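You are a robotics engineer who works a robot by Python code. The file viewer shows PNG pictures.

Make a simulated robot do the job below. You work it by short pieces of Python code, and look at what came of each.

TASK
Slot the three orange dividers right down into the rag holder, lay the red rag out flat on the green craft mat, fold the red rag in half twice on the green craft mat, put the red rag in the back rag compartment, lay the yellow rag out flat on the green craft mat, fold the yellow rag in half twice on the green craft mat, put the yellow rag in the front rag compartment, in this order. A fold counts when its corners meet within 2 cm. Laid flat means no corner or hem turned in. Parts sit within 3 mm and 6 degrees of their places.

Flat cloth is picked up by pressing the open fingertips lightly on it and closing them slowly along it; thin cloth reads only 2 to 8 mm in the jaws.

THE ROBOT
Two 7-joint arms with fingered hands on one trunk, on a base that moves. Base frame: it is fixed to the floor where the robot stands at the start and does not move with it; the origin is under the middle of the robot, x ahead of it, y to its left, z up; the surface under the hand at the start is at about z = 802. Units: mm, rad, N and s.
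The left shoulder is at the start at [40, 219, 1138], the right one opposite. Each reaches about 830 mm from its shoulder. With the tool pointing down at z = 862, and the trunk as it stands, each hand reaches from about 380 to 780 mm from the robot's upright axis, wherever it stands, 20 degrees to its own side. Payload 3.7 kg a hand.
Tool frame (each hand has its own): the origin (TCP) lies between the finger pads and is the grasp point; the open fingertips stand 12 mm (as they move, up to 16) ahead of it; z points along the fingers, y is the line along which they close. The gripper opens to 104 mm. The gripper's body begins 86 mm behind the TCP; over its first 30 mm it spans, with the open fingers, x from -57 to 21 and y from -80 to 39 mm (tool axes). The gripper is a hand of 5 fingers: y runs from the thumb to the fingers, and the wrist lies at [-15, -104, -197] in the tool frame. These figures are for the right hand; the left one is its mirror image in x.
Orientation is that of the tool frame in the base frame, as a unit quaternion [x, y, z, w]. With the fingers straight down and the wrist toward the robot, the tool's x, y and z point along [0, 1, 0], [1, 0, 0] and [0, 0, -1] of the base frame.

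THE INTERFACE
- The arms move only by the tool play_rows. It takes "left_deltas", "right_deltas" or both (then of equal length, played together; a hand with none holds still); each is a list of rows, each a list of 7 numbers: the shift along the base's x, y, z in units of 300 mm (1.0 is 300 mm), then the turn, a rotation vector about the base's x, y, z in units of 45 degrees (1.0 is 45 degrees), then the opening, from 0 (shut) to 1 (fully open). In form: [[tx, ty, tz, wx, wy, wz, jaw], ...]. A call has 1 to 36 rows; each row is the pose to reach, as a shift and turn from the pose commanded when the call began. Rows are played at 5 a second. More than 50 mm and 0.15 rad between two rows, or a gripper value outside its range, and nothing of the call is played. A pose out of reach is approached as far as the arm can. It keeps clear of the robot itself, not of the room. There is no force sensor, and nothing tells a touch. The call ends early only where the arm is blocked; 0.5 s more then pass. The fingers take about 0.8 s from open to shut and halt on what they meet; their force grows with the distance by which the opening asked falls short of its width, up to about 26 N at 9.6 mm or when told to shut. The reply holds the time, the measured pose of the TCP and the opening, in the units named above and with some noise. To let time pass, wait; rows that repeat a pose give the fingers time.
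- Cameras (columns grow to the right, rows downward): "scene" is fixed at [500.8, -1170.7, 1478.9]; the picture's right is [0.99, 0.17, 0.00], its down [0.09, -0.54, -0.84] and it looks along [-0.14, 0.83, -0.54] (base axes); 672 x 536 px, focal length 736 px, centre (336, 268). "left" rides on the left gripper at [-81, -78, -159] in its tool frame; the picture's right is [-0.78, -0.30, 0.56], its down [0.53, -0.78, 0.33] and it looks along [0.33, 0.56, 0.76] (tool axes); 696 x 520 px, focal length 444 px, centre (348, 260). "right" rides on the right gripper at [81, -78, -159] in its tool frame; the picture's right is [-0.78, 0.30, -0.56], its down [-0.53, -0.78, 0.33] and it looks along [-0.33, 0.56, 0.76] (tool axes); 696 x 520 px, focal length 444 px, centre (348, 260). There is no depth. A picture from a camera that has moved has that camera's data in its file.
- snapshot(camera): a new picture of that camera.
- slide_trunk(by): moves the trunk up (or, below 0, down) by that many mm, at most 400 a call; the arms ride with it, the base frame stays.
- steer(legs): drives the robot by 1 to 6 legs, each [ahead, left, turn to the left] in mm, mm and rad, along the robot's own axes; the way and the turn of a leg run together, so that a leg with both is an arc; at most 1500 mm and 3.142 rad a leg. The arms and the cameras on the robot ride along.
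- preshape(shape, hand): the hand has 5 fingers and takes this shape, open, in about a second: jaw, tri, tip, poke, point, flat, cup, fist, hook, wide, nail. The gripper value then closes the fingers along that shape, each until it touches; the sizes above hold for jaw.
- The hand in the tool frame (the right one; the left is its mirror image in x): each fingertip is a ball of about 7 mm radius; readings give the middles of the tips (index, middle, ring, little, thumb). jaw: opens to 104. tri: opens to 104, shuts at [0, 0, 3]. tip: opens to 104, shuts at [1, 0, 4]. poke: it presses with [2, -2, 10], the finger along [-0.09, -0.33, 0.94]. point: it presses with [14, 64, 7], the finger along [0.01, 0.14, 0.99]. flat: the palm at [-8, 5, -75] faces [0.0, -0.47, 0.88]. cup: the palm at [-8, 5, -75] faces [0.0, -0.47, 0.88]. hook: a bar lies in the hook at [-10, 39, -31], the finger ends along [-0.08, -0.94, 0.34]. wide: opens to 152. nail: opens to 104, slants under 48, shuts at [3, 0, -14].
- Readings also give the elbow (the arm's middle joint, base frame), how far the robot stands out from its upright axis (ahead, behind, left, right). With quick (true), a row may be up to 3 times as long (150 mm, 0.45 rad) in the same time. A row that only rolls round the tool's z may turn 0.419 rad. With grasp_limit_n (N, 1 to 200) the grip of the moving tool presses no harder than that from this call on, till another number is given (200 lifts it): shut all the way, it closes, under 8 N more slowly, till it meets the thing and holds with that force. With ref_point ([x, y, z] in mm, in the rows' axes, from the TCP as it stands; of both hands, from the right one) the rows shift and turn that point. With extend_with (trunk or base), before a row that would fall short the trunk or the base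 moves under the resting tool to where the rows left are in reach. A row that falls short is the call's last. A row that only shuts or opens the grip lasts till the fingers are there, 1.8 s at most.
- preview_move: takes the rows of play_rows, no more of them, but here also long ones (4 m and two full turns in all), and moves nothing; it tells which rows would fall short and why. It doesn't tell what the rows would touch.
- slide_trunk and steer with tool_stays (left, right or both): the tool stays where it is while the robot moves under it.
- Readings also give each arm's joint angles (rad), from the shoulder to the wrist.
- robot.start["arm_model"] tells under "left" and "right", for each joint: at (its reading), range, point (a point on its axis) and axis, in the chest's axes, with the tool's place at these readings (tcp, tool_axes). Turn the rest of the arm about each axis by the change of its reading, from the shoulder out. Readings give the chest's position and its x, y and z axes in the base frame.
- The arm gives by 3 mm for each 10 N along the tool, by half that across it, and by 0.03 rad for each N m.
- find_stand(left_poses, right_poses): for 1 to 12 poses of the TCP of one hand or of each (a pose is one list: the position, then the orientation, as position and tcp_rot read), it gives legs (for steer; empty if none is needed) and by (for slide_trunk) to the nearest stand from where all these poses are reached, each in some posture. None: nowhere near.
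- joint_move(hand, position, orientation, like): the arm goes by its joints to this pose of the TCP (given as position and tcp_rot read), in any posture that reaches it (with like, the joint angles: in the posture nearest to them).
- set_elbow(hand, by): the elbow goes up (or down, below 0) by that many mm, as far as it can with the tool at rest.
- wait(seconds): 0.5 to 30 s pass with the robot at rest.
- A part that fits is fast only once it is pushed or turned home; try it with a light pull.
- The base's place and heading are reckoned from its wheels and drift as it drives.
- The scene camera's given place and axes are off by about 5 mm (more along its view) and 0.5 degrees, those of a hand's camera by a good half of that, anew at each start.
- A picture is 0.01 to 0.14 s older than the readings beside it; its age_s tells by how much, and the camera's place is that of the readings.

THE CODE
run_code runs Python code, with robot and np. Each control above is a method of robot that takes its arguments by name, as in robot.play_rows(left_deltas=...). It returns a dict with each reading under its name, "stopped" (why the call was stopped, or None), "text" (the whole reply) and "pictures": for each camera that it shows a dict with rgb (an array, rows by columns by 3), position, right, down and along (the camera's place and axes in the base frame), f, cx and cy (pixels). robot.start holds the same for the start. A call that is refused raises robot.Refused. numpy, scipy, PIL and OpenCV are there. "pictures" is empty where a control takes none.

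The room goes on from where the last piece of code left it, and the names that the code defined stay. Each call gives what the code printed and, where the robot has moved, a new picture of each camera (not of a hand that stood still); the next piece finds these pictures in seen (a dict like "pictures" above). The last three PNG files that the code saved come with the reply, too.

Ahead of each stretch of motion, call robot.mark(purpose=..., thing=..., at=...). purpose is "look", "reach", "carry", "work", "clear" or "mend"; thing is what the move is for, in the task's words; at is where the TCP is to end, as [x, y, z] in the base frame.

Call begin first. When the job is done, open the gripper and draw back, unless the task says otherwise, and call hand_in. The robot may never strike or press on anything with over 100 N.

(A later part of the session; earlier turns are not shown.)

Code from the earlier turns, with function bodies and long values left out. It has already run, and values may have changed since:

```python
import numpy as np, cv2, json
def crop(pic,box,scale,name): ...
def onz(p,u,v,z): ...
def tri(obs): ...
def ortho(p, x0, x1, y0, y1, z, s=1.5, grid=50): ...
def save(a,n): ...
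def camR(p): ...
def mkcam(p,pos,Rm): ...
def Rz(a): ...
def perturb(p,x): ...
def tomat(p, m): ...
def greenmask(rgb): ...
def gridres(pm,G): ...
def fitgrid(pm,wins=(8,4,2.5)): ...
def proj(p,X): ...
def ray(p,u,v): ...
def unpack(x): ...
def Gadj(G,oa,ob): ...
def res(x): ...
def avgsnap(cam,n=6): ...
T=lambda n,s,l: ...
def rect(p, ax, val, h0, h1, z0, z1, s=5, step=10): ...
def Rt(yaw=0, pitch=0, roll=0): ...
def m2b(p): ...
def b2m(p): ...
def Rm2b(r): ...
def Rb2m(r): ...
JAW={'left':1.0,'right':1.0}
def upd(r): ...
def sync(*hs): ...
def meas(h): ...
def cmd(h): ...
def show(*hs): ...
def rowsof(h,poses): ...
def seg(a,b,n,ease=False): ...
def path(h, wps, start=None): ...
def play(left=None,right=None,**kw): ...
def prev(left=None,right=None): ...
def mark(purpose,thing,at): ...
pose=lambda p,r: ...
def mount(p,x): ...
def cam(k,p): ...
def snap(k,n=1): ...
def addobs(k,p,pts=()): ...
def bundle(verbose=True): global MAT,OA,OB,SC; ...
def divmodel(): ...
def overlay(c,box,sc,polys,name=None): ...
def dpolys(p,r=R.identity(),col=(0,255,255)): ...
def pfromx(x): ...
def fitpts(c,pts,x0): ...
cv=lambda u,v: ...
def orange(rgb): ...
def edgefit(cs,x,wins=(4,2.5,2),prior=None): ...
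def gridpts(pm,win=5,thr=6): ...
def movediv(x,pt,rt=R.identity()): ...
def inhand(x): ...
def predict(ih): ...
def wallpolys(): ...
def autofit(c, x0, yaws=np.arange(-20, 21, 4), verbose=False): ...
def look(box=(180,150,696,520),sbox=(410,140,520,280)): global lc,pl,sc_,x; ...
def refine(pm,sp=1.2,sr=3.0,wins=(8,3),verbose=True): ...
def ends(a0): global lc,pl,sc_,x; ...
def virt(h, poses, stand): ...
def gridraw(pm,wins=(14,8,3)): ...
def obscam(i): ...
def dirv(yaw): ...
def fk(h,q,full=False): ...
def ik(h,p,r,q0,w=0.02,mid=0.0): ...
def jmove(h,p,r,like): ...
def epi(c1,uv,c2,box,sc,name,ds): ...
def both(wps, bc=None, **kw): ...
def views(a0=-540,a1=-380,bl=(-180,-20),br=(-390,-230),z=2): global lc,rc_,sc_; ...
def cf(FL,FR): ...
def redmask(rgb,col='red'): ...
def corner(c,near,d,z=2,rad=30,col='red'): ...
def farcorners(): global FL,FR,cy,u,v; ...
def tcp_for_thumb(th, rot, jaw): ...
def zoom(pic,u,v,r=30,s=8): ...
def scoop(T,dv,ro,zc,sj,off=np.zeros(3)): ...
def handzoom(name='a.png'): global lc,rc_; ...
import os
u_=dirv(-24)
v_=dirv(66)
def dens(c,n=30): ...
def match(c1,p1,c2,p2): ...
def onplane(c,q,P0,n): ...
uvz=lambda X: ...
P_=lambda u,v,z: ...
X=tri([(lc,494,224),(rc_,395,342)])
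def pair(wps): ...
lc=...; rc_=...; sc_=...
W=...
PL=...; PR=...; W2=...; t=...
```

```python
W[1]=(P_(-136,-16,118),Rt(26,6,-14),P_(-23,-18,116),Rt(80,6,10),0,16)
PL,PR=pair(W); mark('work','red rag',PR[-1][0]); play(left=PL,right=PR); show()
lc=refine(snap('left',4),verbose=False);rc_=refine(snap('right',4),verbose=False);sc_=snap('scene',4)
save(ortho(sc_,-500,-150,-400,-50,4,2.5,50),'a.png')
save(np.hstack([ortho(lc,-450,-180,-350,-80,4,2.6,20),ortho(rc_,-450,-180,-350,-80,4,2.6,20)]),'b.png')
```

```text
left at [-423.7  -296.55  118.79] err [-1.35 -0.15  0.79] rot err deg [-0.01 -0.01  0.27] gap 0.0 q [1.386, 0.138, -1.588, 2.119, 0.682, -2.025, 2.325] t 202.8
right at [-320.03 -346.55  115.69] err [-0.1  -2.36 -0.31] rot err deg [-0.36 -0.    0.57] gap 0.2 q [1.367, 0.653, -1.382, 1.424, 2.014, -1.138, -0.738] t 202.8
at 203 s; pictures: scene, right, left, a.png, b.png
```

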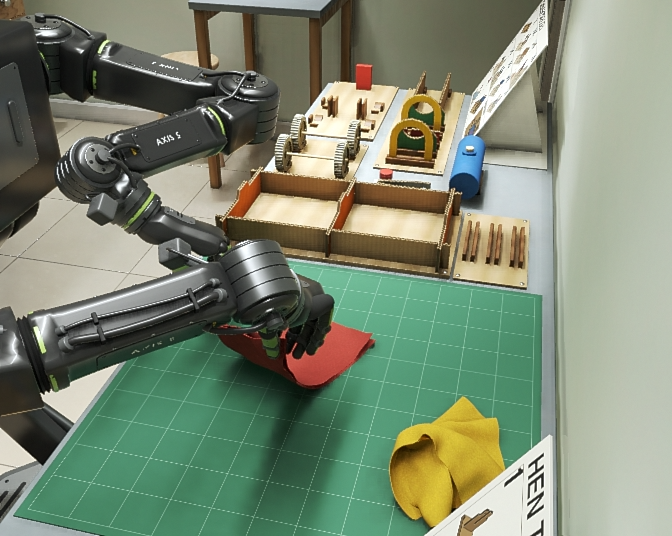

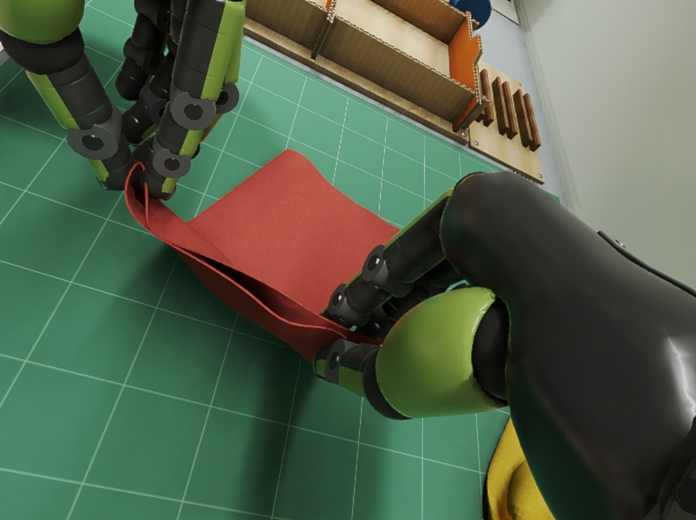

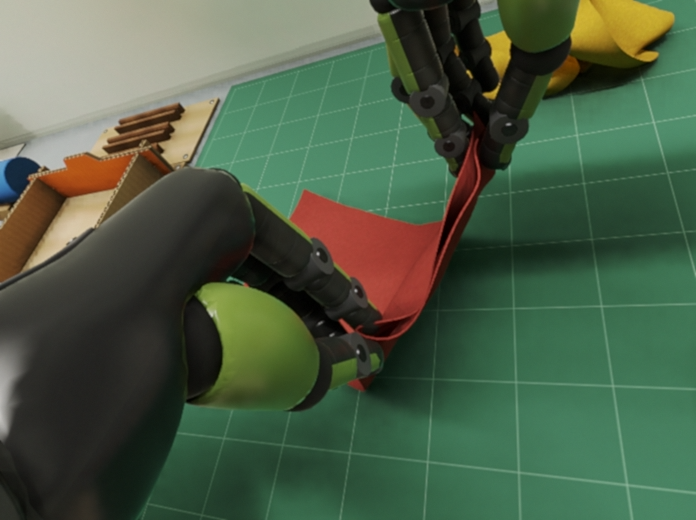

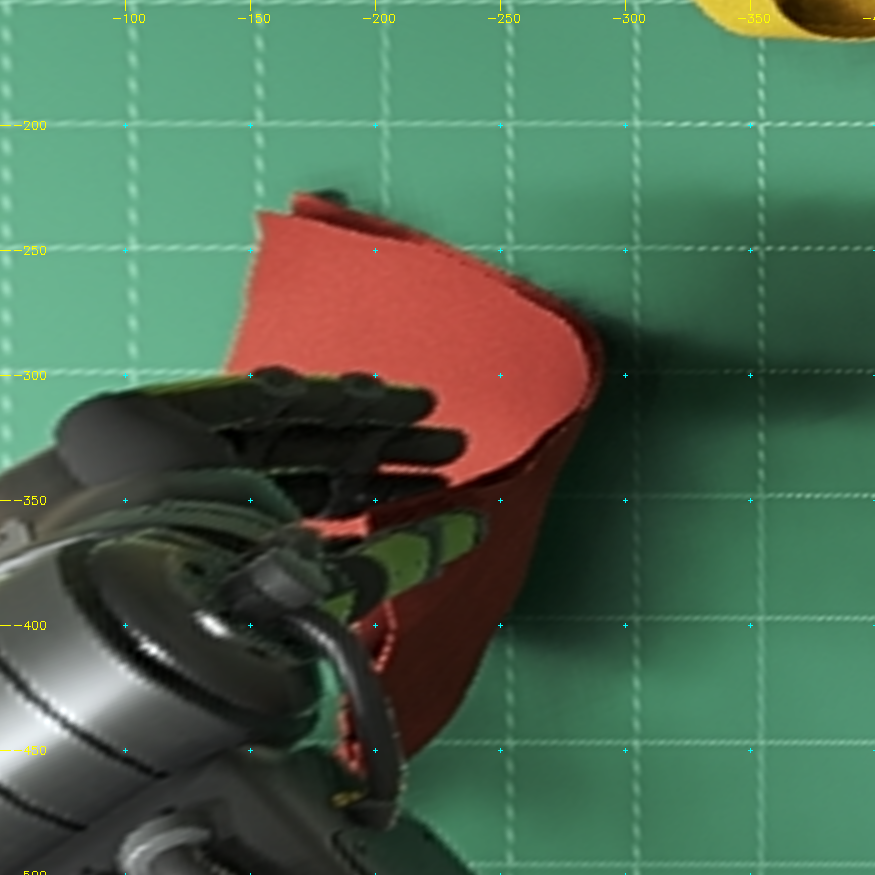

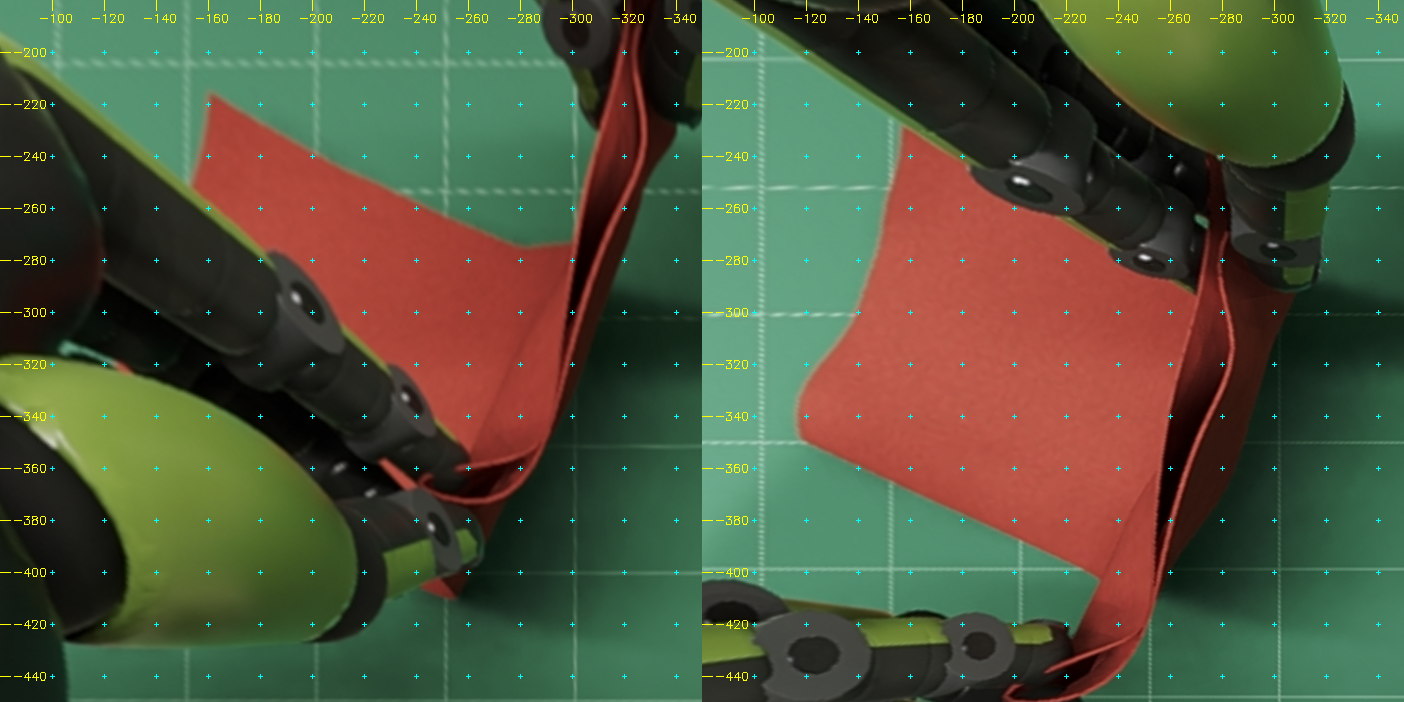

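```python
for back,pi,ro_,yw in ((0,-12,8,72),(0,-8,8,80),(25,-16,10,76),(35,-18,12,72)):
    W1=[(P_(-137,-16-back,114),Rt(26,6,-14),P_(-24,-18-back,112),Rt(80,6,10),0,18)] if back else []
    W2=[(P_(-137,74-back,88),Rt(40,-8,-18),P_(-24,78-back,88),Rt(78,-4,10),0,20),(P_(-137,155-back,23),Rt(48,-22,-20),P_(-25,166-back,23),Rt(yw,pi,ro_),0,20)]
    PL,PR=pair(W1+W2);t=prev(left=PL,right=PR);print(back,pi,len(PL),t[:200].split('\n')[0])
```

```text
0 -12 12 every row is in reach
0 -8 12 every row is in reach
25 -16 13 every row is in reach
35 -18 13 every row is in reach
at 203 s; pictures: scene
```

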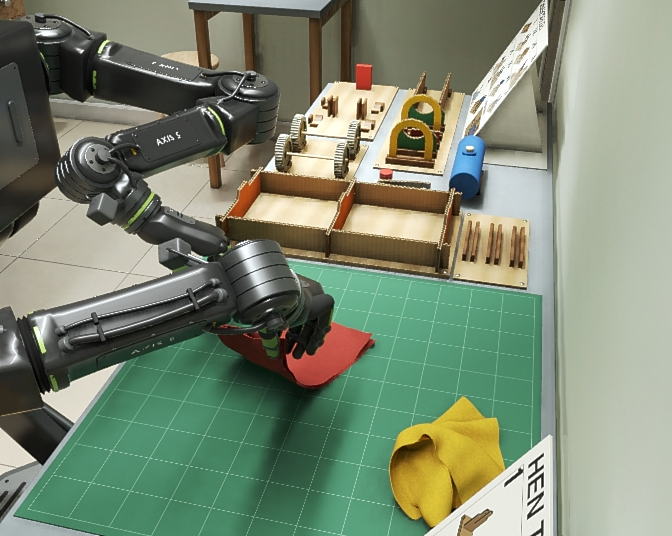

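```python
W2=[(P_(-136,36,110),Rt(34,0,-16),P_(-24,42,110),Rt(79,2,10),0,22),(P_(-136,84,80),Rt(41,-10,-18),P_(-24,92,80),Rt(77,-5,10),0,20),(P_(-136,132,42),Rt(47,-19,-20),P_(-25,144,42),Rt(73,-11,8),0,18)]
PL,PR=pair(W2); mark('work','red rag',P_(-25,166,23)); play(left=PL,right=PR); show()
lc=refine(snap('left',4),verbose=False);rc_=refine(snap('right',4),verbose=False);sc_=snap('scene',4)
save(ortho(sc_,-450,-180,-350,-80,4,3.3,20),'a.png')
save(np.hstack([ortho(lc,-450,-180,-350,-80,10,2.6,20),ortho(rc_,-450,-180,-350,-80,10,2.6,20)]),'b.png')
```

```text
left at [-364.13 -162.4    43.09] err [-1.98 -1.2   1.09] rot err deg [-0.09  0.27  0.05] gap 0.0 q [1.318, 0.698, -1.593, 2.056, 0.874, -1.475, 2.407] t 206.0
right at [-254.08 -194.27   42.69] err [1.79 1.11 0.69] rot err deg [-0.41 -0.01  0.44] gap 0.2 q [1.405, -0.058, -1.543, 0.654, 1.806, -1.159, -0.614] t 206.0
at 206 s; pictures: scene, right, left, a.png, b.png
```

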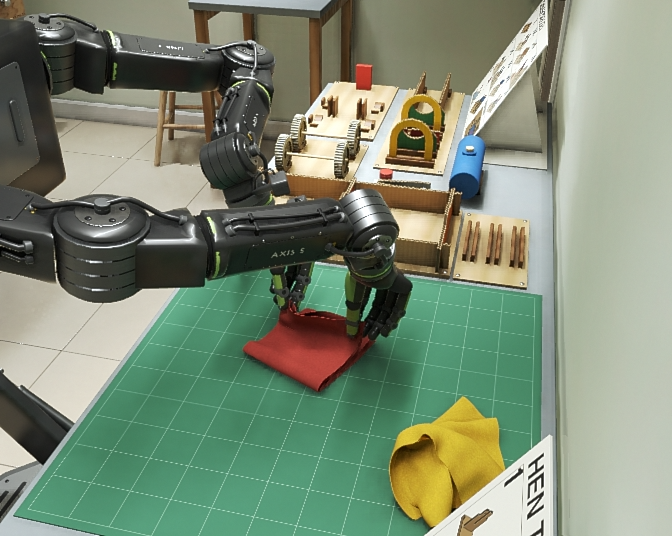

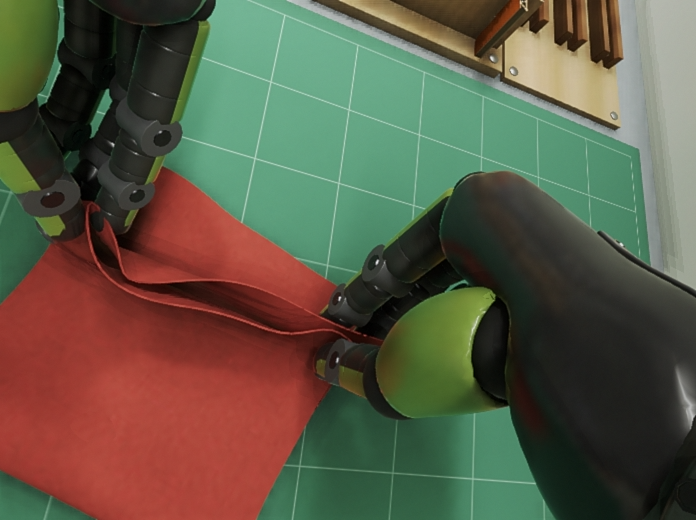

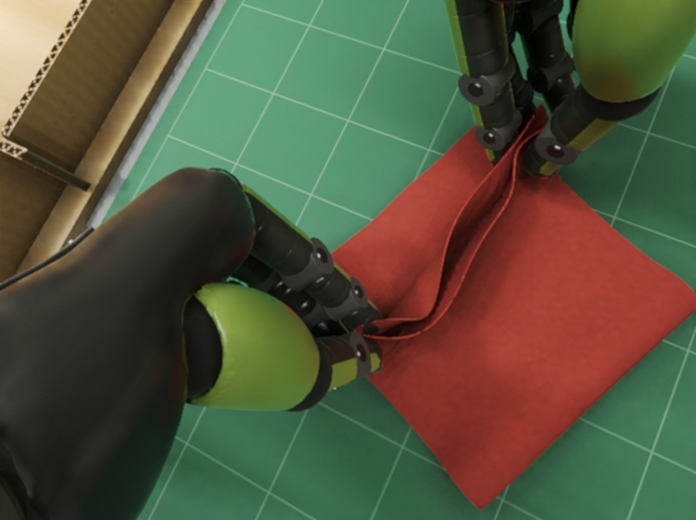

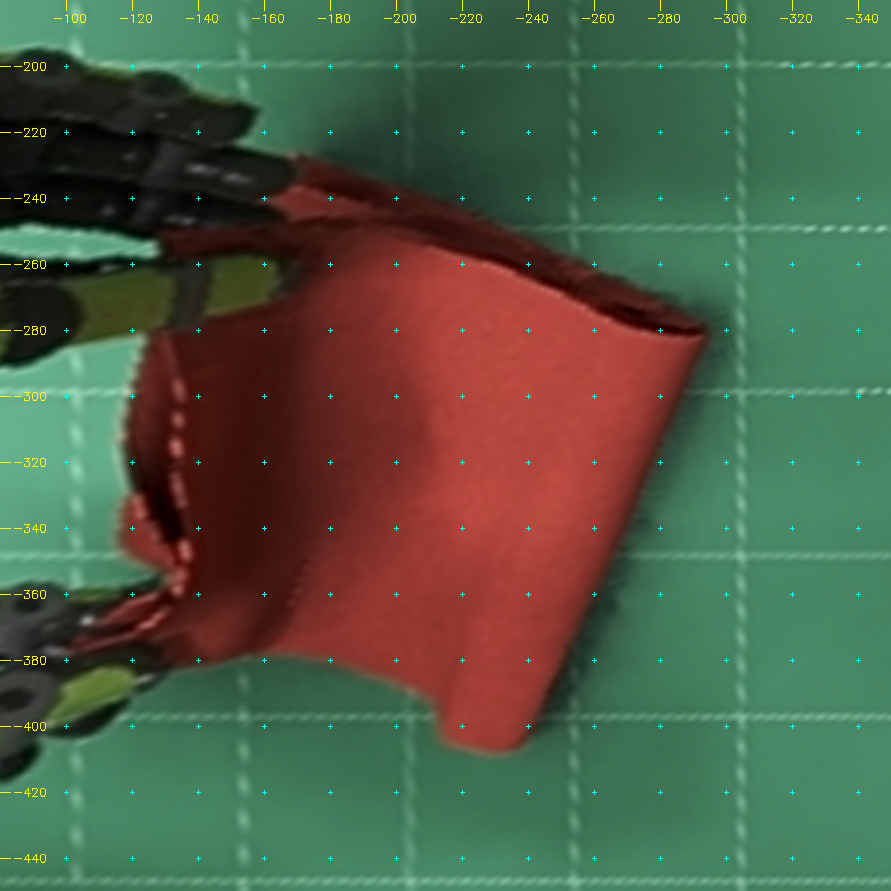

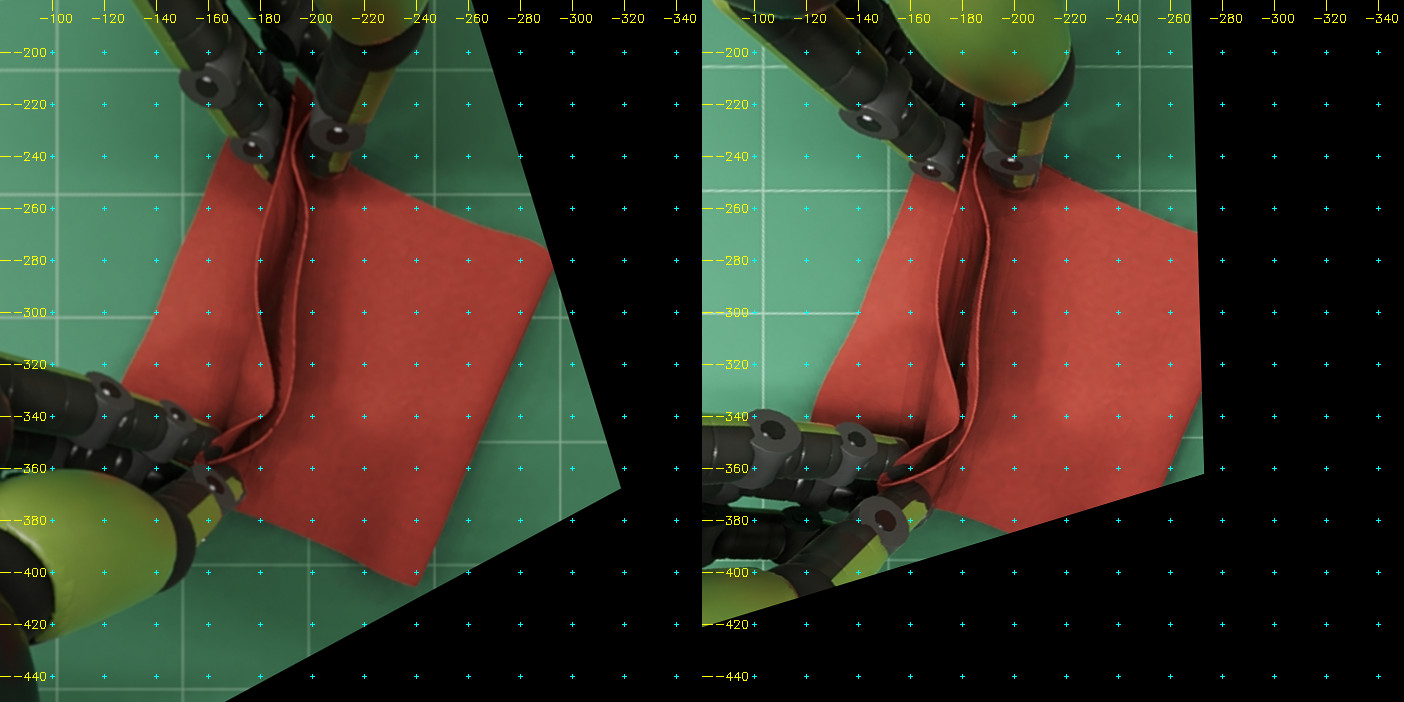

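```python
W2=[(P_(-134,148,33),Rt(50,-22,-18),P_(-28,154,32),Rt(73,-12,8),0,12),(P_(-133,158,25),Rt(52,-23,-18),P_(-28,163,23),Rt(72,-13,8),0,12)]
PL,PR=pair(W2);t=prev(left=PL,right=PR);print(t[:200])
if t.startswith('every'):
    mark('work','red rag',PR[-1][0]); play(left=PL,right=PR); show()
    lc=refine(snap('left',4),verbose=False);rc_=refine(snap('right',4),verbose=False);sc_=snap('scene',4)
    save(ortho(sc_,-450,-180,-350,-80,4,3.3,20),'a.png')
    save(np.hstack([ortho(lc,-450,-180,-350,-80,10,2.6,20),ortho(rc_,-450,-180,-350,-80,10,2.6,20)]),'b.png')
```

```text
every row is in reach
left fingertips at the last pose, as now bent (base frame): [[317.0, -290.0, 823.0], [302.0, -282.0, 818.0], [285.0, -273.0, 819.0], [275.0, -259.0, 826.0], [303.0, -295.0, 827.0
left at [-350.66 -138.44   24.79] err [-1.82  0.23 -0.21] rot err deg [-0.1   0.19  0.12] gap 0.0 q [1.285, 0.738, -1.573, 1.969, 0.935, -1.419, 2.367] t 207.6
right at [-249.58 -177.79   22.69] err [ 1.3  -0.99 -0.31] rot err deg [-0.29 -0.13  0.36] gap 0.2 q [1.377, -0.218, -1.538, 0.386, 1.799, -1.176, -0.702] t 207.6
at 208 s; pictures: scene, right, left, a.png, b.png
```

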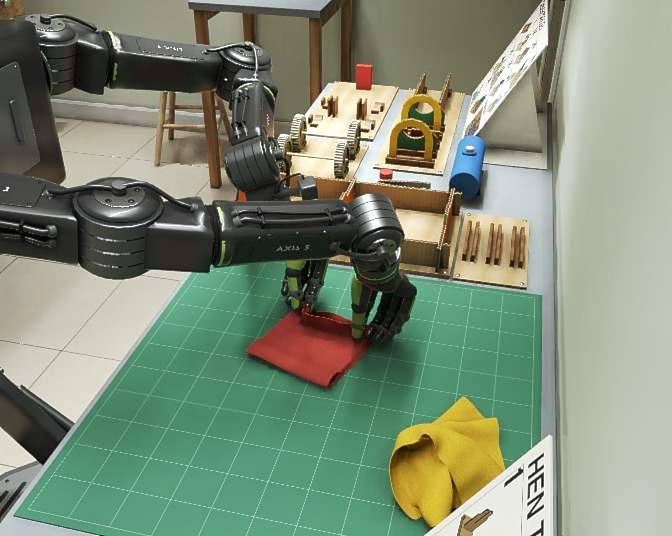

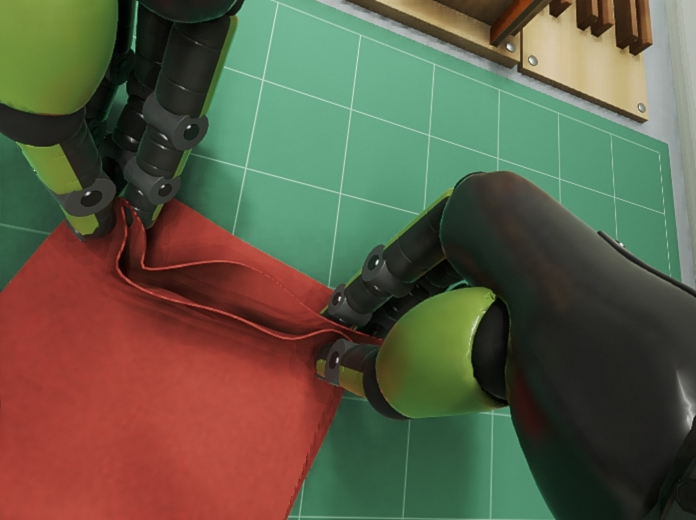

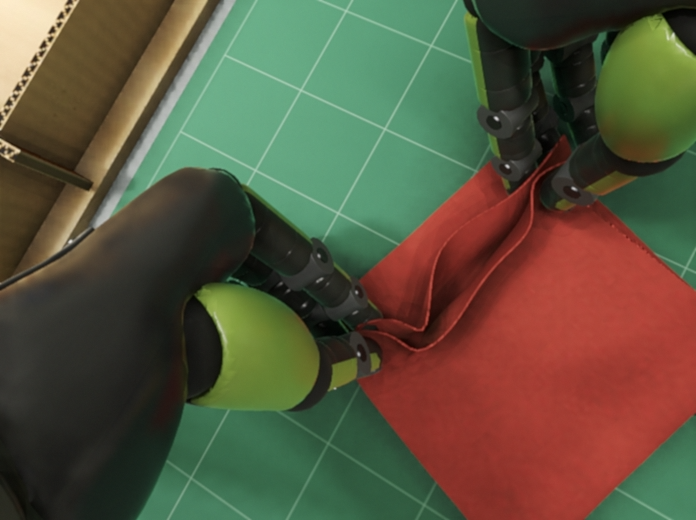

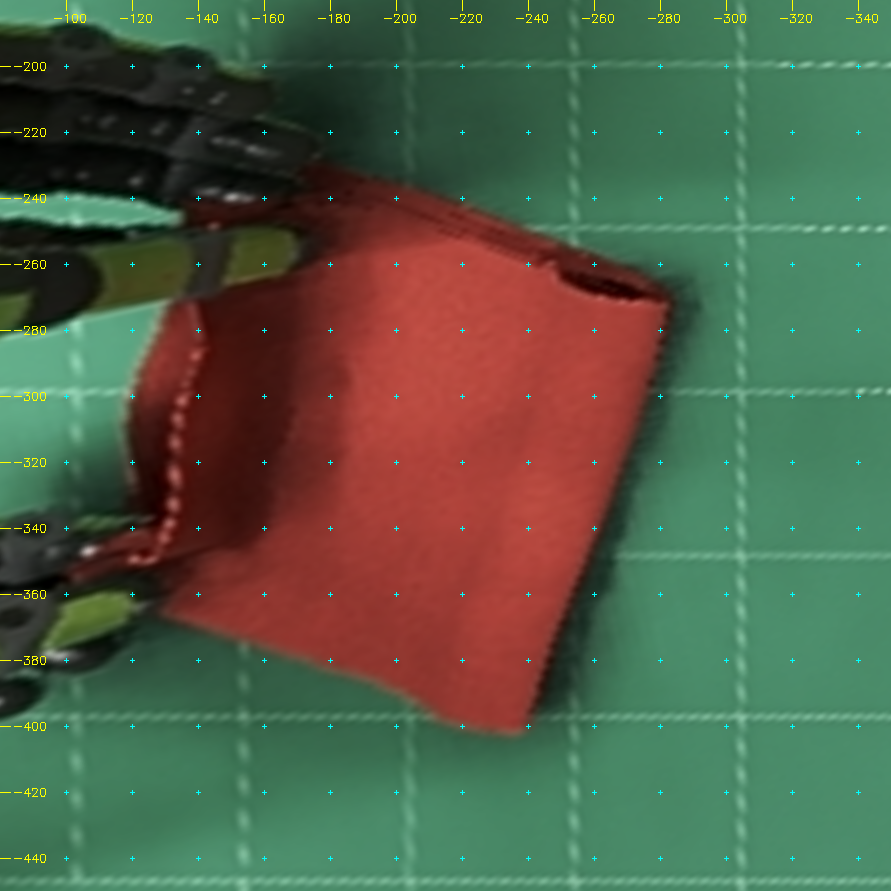

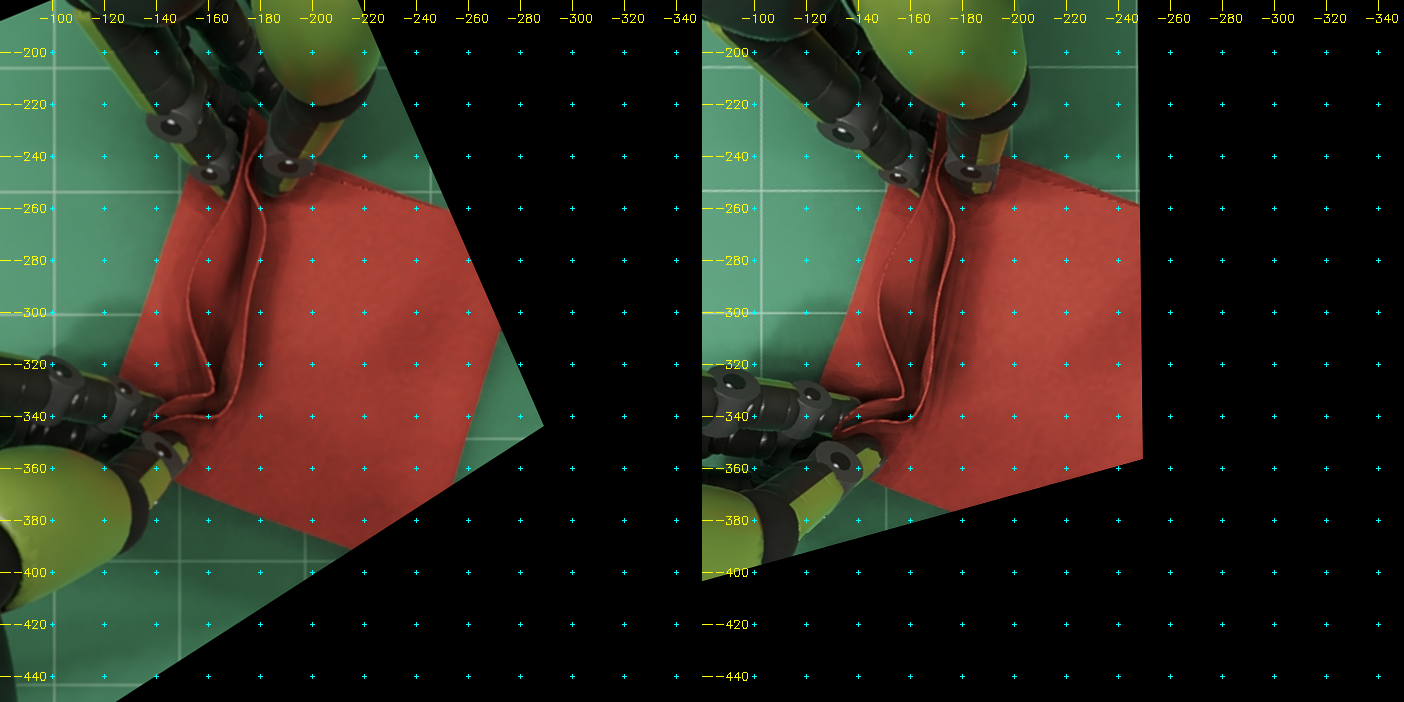

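```python
def release(h,yaw0,roll0,steps):
    p,r_=cmd(h); th=p+r_.apply([0,-8,2.5]); out=[]
    for ds,du,z,yw,pi,ro,j in steps:
        rot=Rt(yw,pi,ro); t=th+ds*v_+du*u_; t[2]=z
        out.append((tcp_for_thumb(t,rot,j),rot,j))
    print(h,th); return out
PL=release('left',52,-18,[(0,0,24,52,-18,-18,0.08),(2,0,22,52,-11,-17,0.18),(6,-1,20,52,-4,-16,0.27),(11,-2,18.5,52,3,-15,0.33),(16,-3,18,52,8,-14,0.35),(20,-3,19,52,10,-14,0.35),(21,-3,34,52,10,-14,0.35),(16,-3,58,50,8,-14,0.35)])
PR=release('right',72,8,[(0,0,22,72,-8,8,0.08),(2,0,20,72,-2,8,0.18),(6,1,18,72,3,8,0.27),(11,3,16.5,72,8,8,0.33),(16,5,16,72,11,8,0.35),(20,6,17,72,12,8,0.35),(21,6,33,72,12,8,0.35),(16,6,58,72,10,8,0.35)])
t=prev(left=PL,right=PR);print(t[:200])
if t.startswith('every'):
    mark('clear','red rag',PR[-1][0]); play(left=PL,right=PR); show()
    lc=refine(snap('left',4),verbose=False);rc_=refine(snap('right',4),verbose=False);sc_=snap('scene',4)
    crop(sc_,(235,290,395,400),6,'a.png')
    save(np.hstack([ortho(lc,-450,-180,-350,-80,10,2.6,20),ortho(rc_,-450,-180,-350,-80,10,2.6,20)]),'b.png')
```

```text
left [-353.33 -145.67   25.94]
right [-253.79 -184.64   22.39]
every row is in reach
left fingertips at the last pose, as now bent (base frame): [[336.0, -261.0, 865.0], [322.0, -250.0, 860.0], [306.0, -241.0, 860.0], [294.0, -230.0, 869.0], [321.0, -266.0, 862.0
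left at [-336.08 -109.18   61.79] err [-2.51  0.65 -2.26] rot err deg [-0.01  0.09 -0.05] gap 33.9 q [1.41, 0.585, -1.761, 2.061, 0.62, -1.831, 2.429] t 209.8
right at [-234.76 -146.31   67.59] err [-1.13  2.13  2.6 ] rot err deg [-0.28  0.18  0.34] gap 35.2 q [1.323, 0.016, -1.393, 0.754, 1.908, -0.918, -0.749] t 209.8
at 210 s; pictures: scene, right, left, a.png, b.png
```

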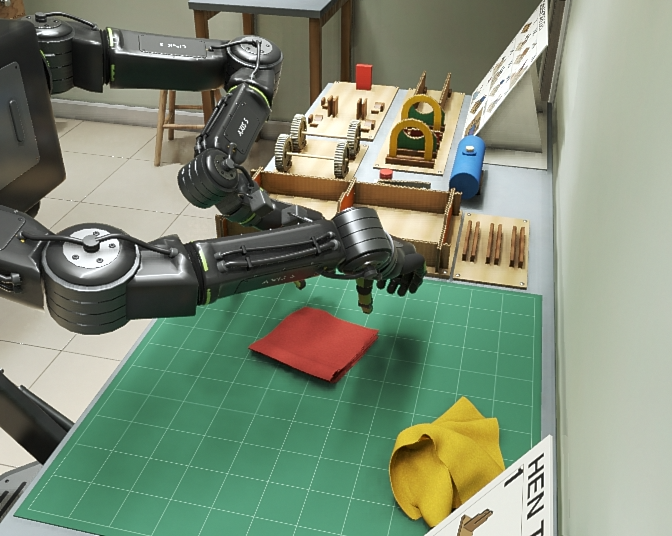

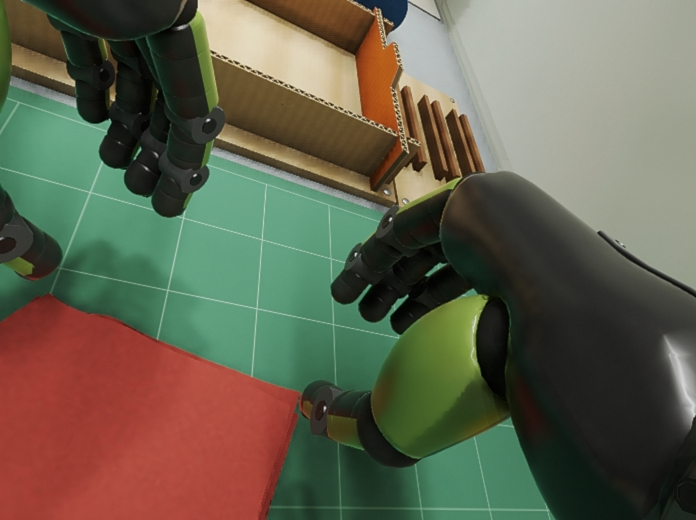

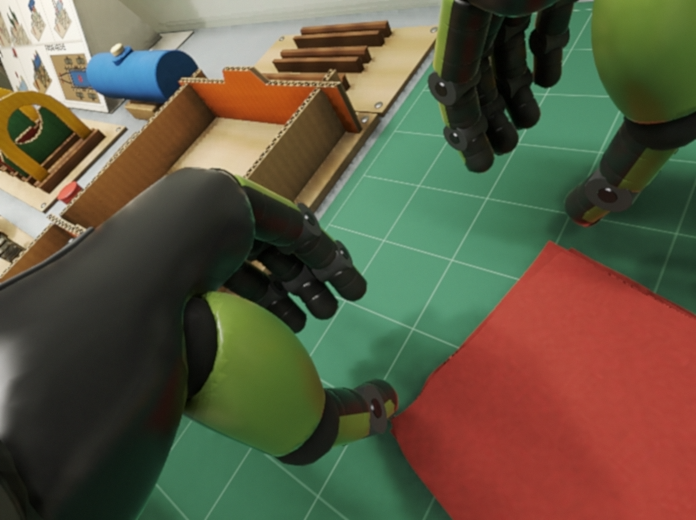

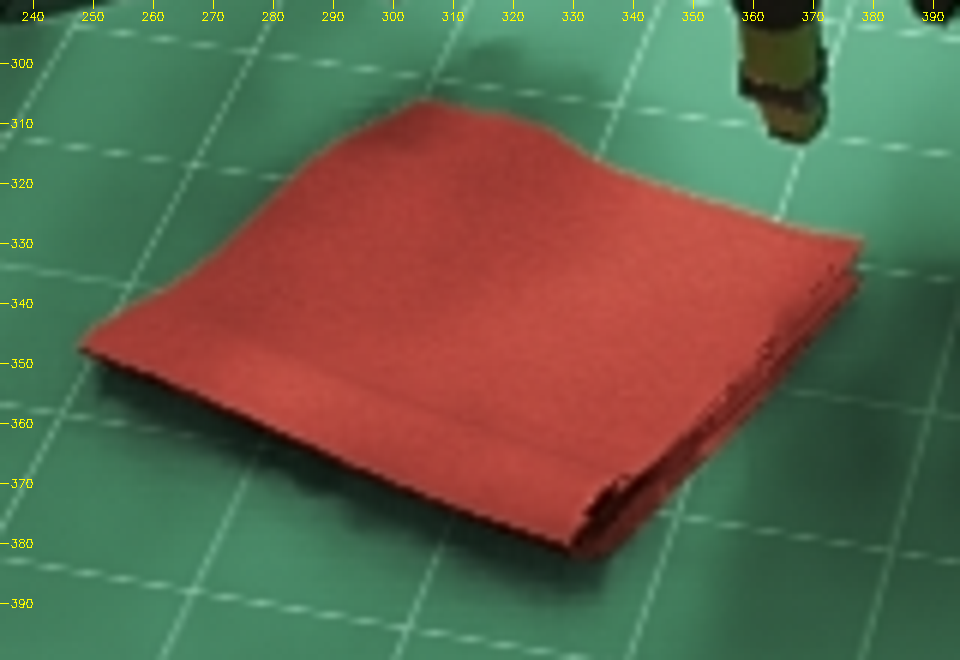

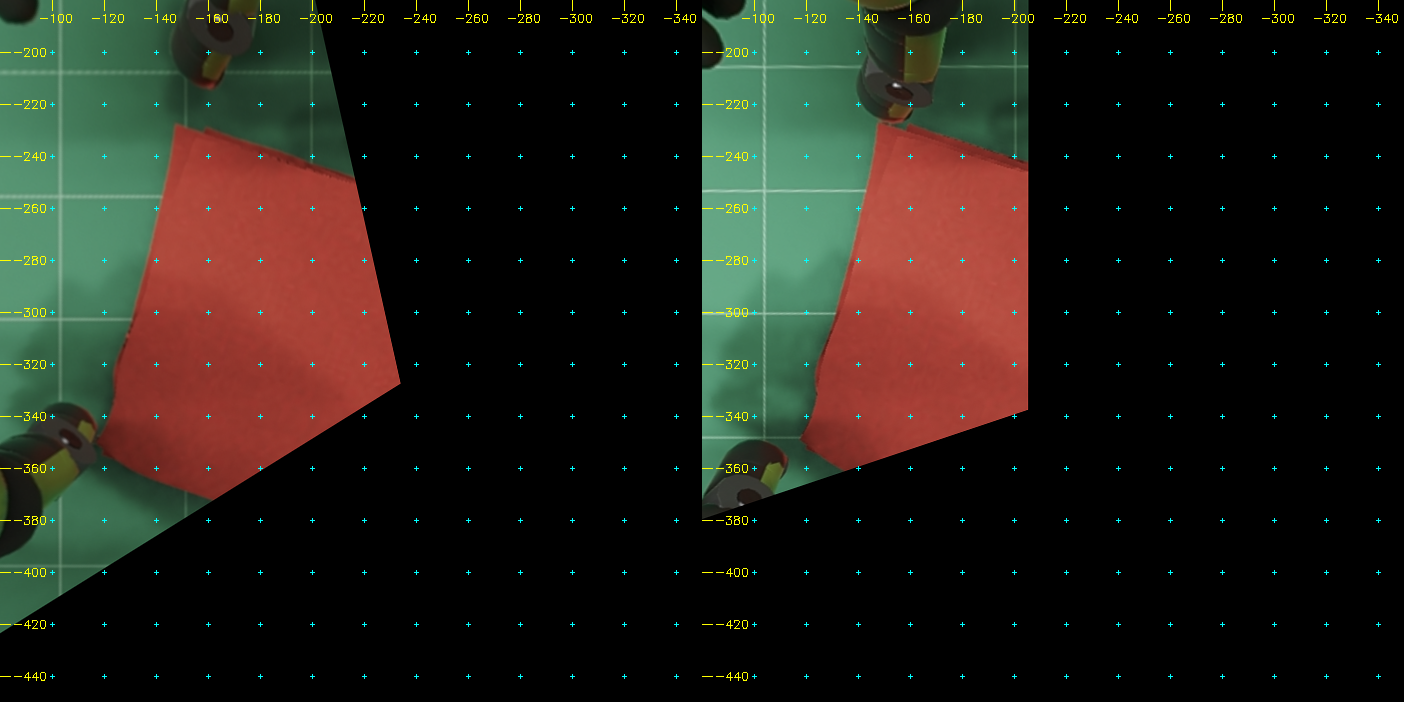

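```python
lc=refine(snap('left',8),verbose=False);rc_=refine(snap('right',8),verbose=False);sc_=snap('scene',10)
A=np.hstack([zoom(lc,565,250,25,12),zoom(rc_,292,402,25,12)]);B=np.hstack([zoom(sc_,368,338,20,15),zoom(sc_,330,376,20,15)])
os.remove('t.png');save(np.vstack([A,B]),'a.png')
save(ortho(sc_,-450,-180,-350,-80,10,3.3,20),'b.png')
```

```text
at 210 s; pictures: a.png, b.png
```

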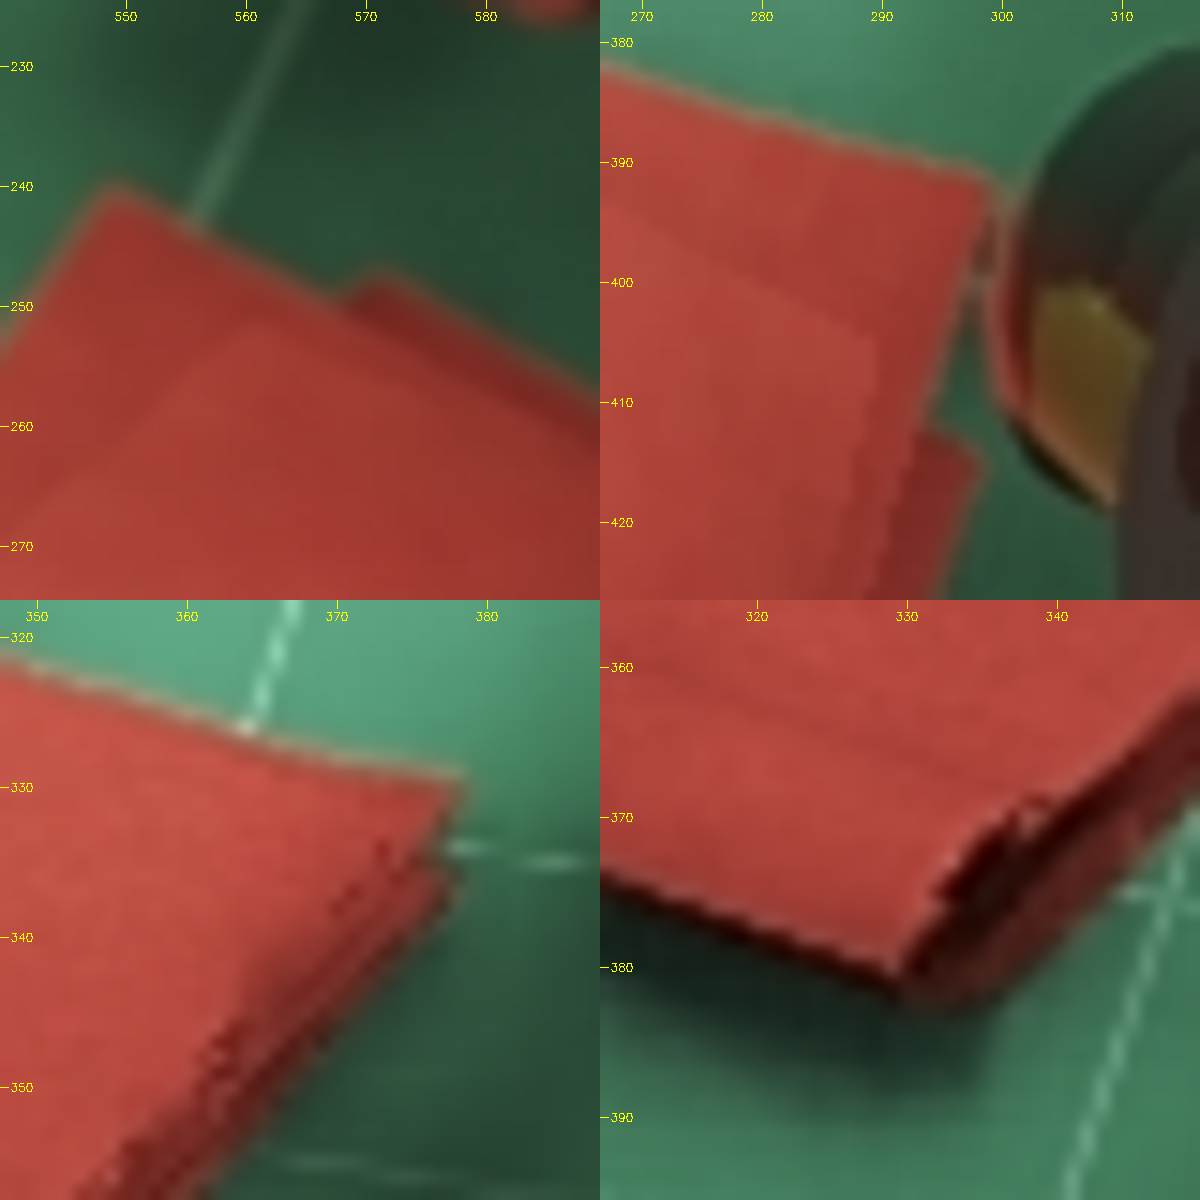

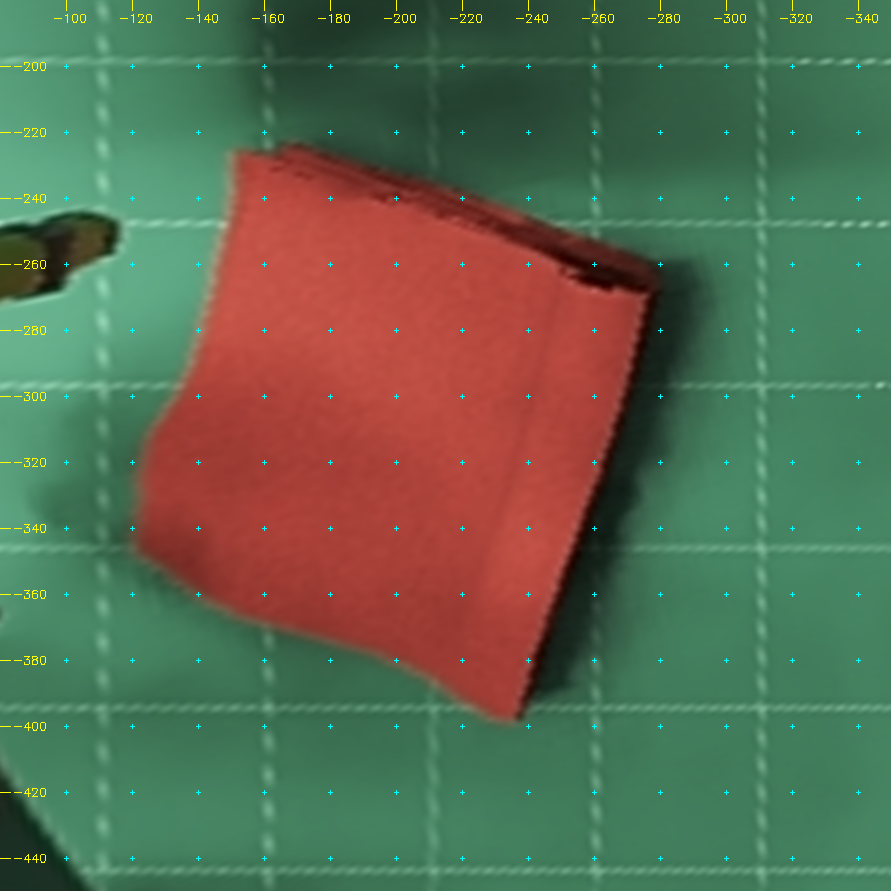

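```python
A_=tri([(lc,548.5,239.5),(rc_,299.3,391.3),(sc_,378.7,329)]);T_=tri([(lc,560.5,251.5),(rc_,289.5,404.5)]);B_=tri([(lc,571.5,246.5),(rc_,298.7,414.5),(sc_,378.5,336)])
print(A_,T_,B_,[round(np.linalg.norm(x[0]-y[0]),1) for x,y in ((A_,T_),(A_,B_),(T_,B_))])
crop(sc_,(375,385,515,536),6,'a.png')
save(ortho(sc_,-200,30,-520,-230,10,3.3,20),'b.png')
for yw,pi in ((73,22),(65,22),(58,22),(73,12)):
    ro=Rt(yw,pi,0); E=np.array([-333,-257,0.]); n=dirv(73)
    PL=path('left',[(tcp_for_thumb(E-20*n+[0,0,45],ro,0.35),ro,0.35,40),(tcp_for_thumb(E-16*n+[0,0,8],ro,0.35),ro,0.35,40),(tcp_for_thumb(E+14*n+[0,0,8],ro,0.),ro,0.,40)])
    PR=path('right',[(np.array([-215,-260,130]),Rt(45,5,0),0.4,45),(np.array([-170,-420,170]),Rt(10,5,0),0.4,45)])
    PL=[(*cmd('left'),0.35)]*4+PL; k=max(len(PL),len(PR))
    print(yw,pi,prev(left=PL+[PL[-1]]*(k-len(PL)),right=PR+[PR[-1]]*(k-len(PR)))[:300].split('\n')[0])
```

```text
(array([-226. , -146.6,    7.7]), [0.1, 0.2, 0.1]) (array([-232.3, -154.9,    9. ]), [0.3, 0.3]) (array([-224.2, -157.4,    3.2]), [0.3, 0.3, 0.1]) [np.float64(10.5), np.float64(11.8), np.float64(10.3)]
73 22 every row is in reach
65 22 every row is in reach
58 22 every row is in reach
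73 12 every row is in reach
at 210 s; pictures: scene, a.png, b.png
```

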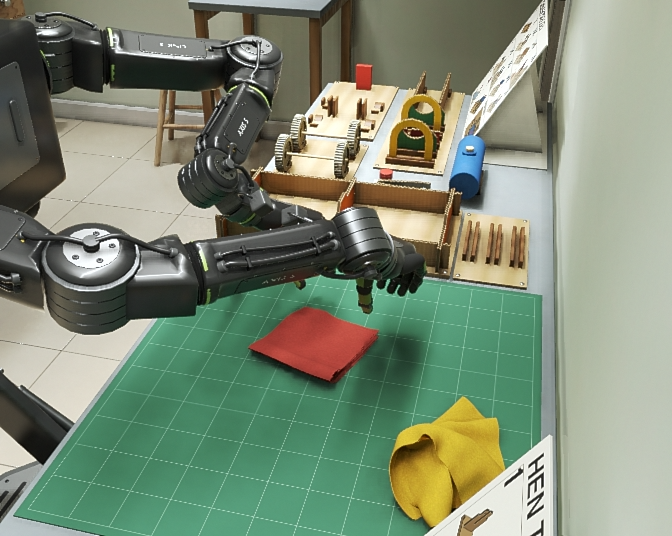

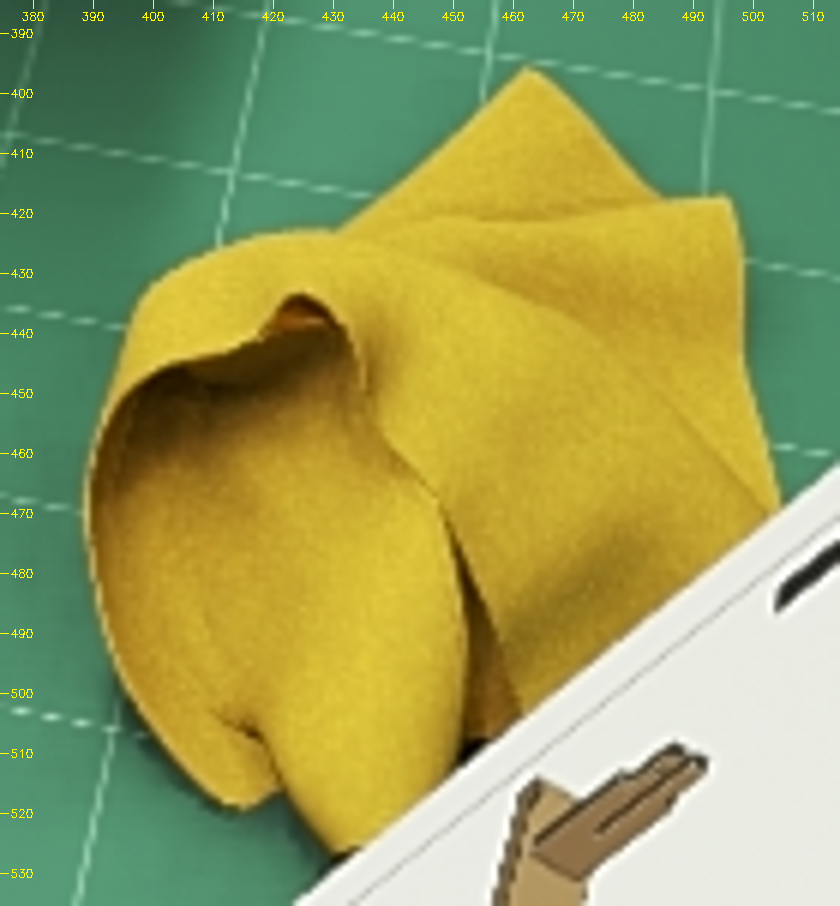

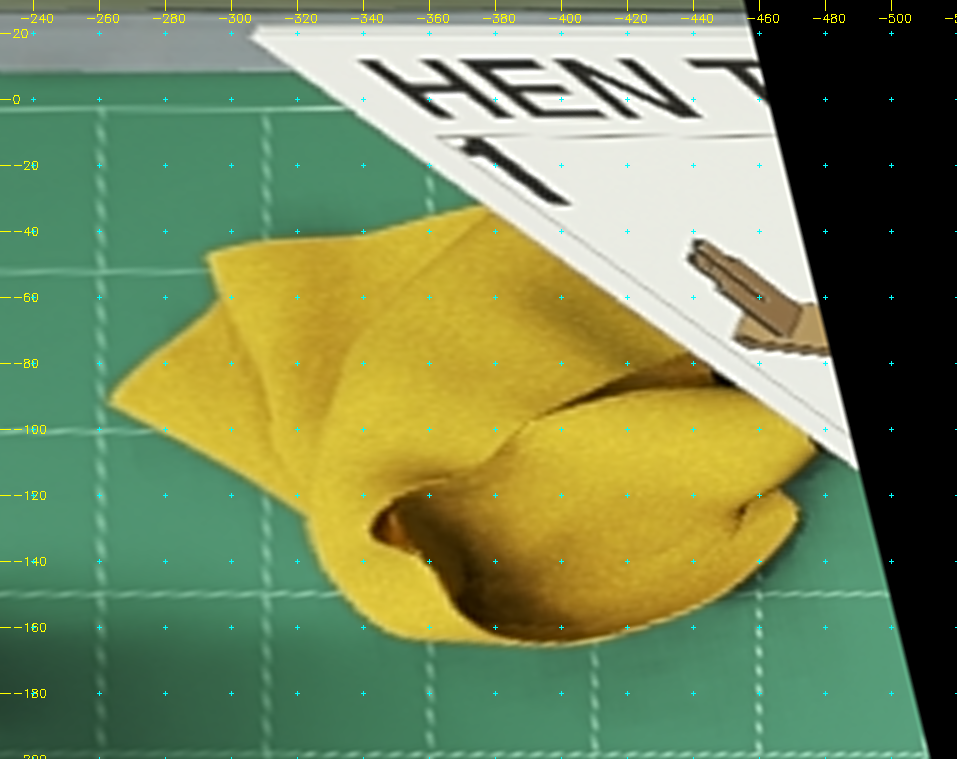

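```python
E=np.array([-333,-257,0.]); yl=70; n=dirv(73); rl=Rt(yl,22,0)
PR=path('right',[(np.array([-220,-230,120]),Rt(55,8,6),0.4,40),(np.array([-195,-430,160]),Rt(12,8,0),0.4,40)])
PL=[(cmd('left')[0]+[-4,-3,5],cmd('left')[1],0.35),(cmd('left')[0]+[-8,-10,10],cmd('left')[1],0.35)]
PL+=seg(PL[-1],(tcp_for_thumb(E-22*n+[0,0,42],rl,0.35),rl,0.35),8,True)
k=max(len(PL),len(PR));t=prev(left=PL+[PL[-1]]*(k-len(PL)),right=PR+[PR[-1]]*(k-len(PR)));print(len(PL),len(PR),t[:200])
if t.startswith('every'):
    mark('reach','red rag',PL[-1][0]); play(left=PL,right=PR); show()
    lc0,rc0,sc0=lc,rc_,sc_
    lc=refine(snap('left',4),verbose=False);rc_=refine(snap('right',4),verbose=False);sc_=snap('scene',4)
```

```text
10 9 every row is in reach
left fingertips at the last pose, as now bent (base frame): [[332.0, -387.0, 863.0], [316.0, -380.0, 863.0], [300.0, -374.0, 866.0], [286.0, -369.0, 879.0], [307.0, -428.0, 845.0
left at [-333.83 -254.81   54.39] err [-2.39  1.28  0.26] rot err deg [ 0.08  0.24 -0.06] gap 33.9 q [1.541, -0.298, -2.073, 1.108, 1.262, -2.021, 2.597] t 213.0
right at [-196.35 -433.96  161.29] err [-1.35 -3.96  1.29] rot err deg [-0.05  0.27  0.52] gap 41.1 q [1.712, 0.726, -1.77, 1.581, 1.115, -0.867, 0.85] t 213.0
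at 213 s; pictures: scene, right, left
```

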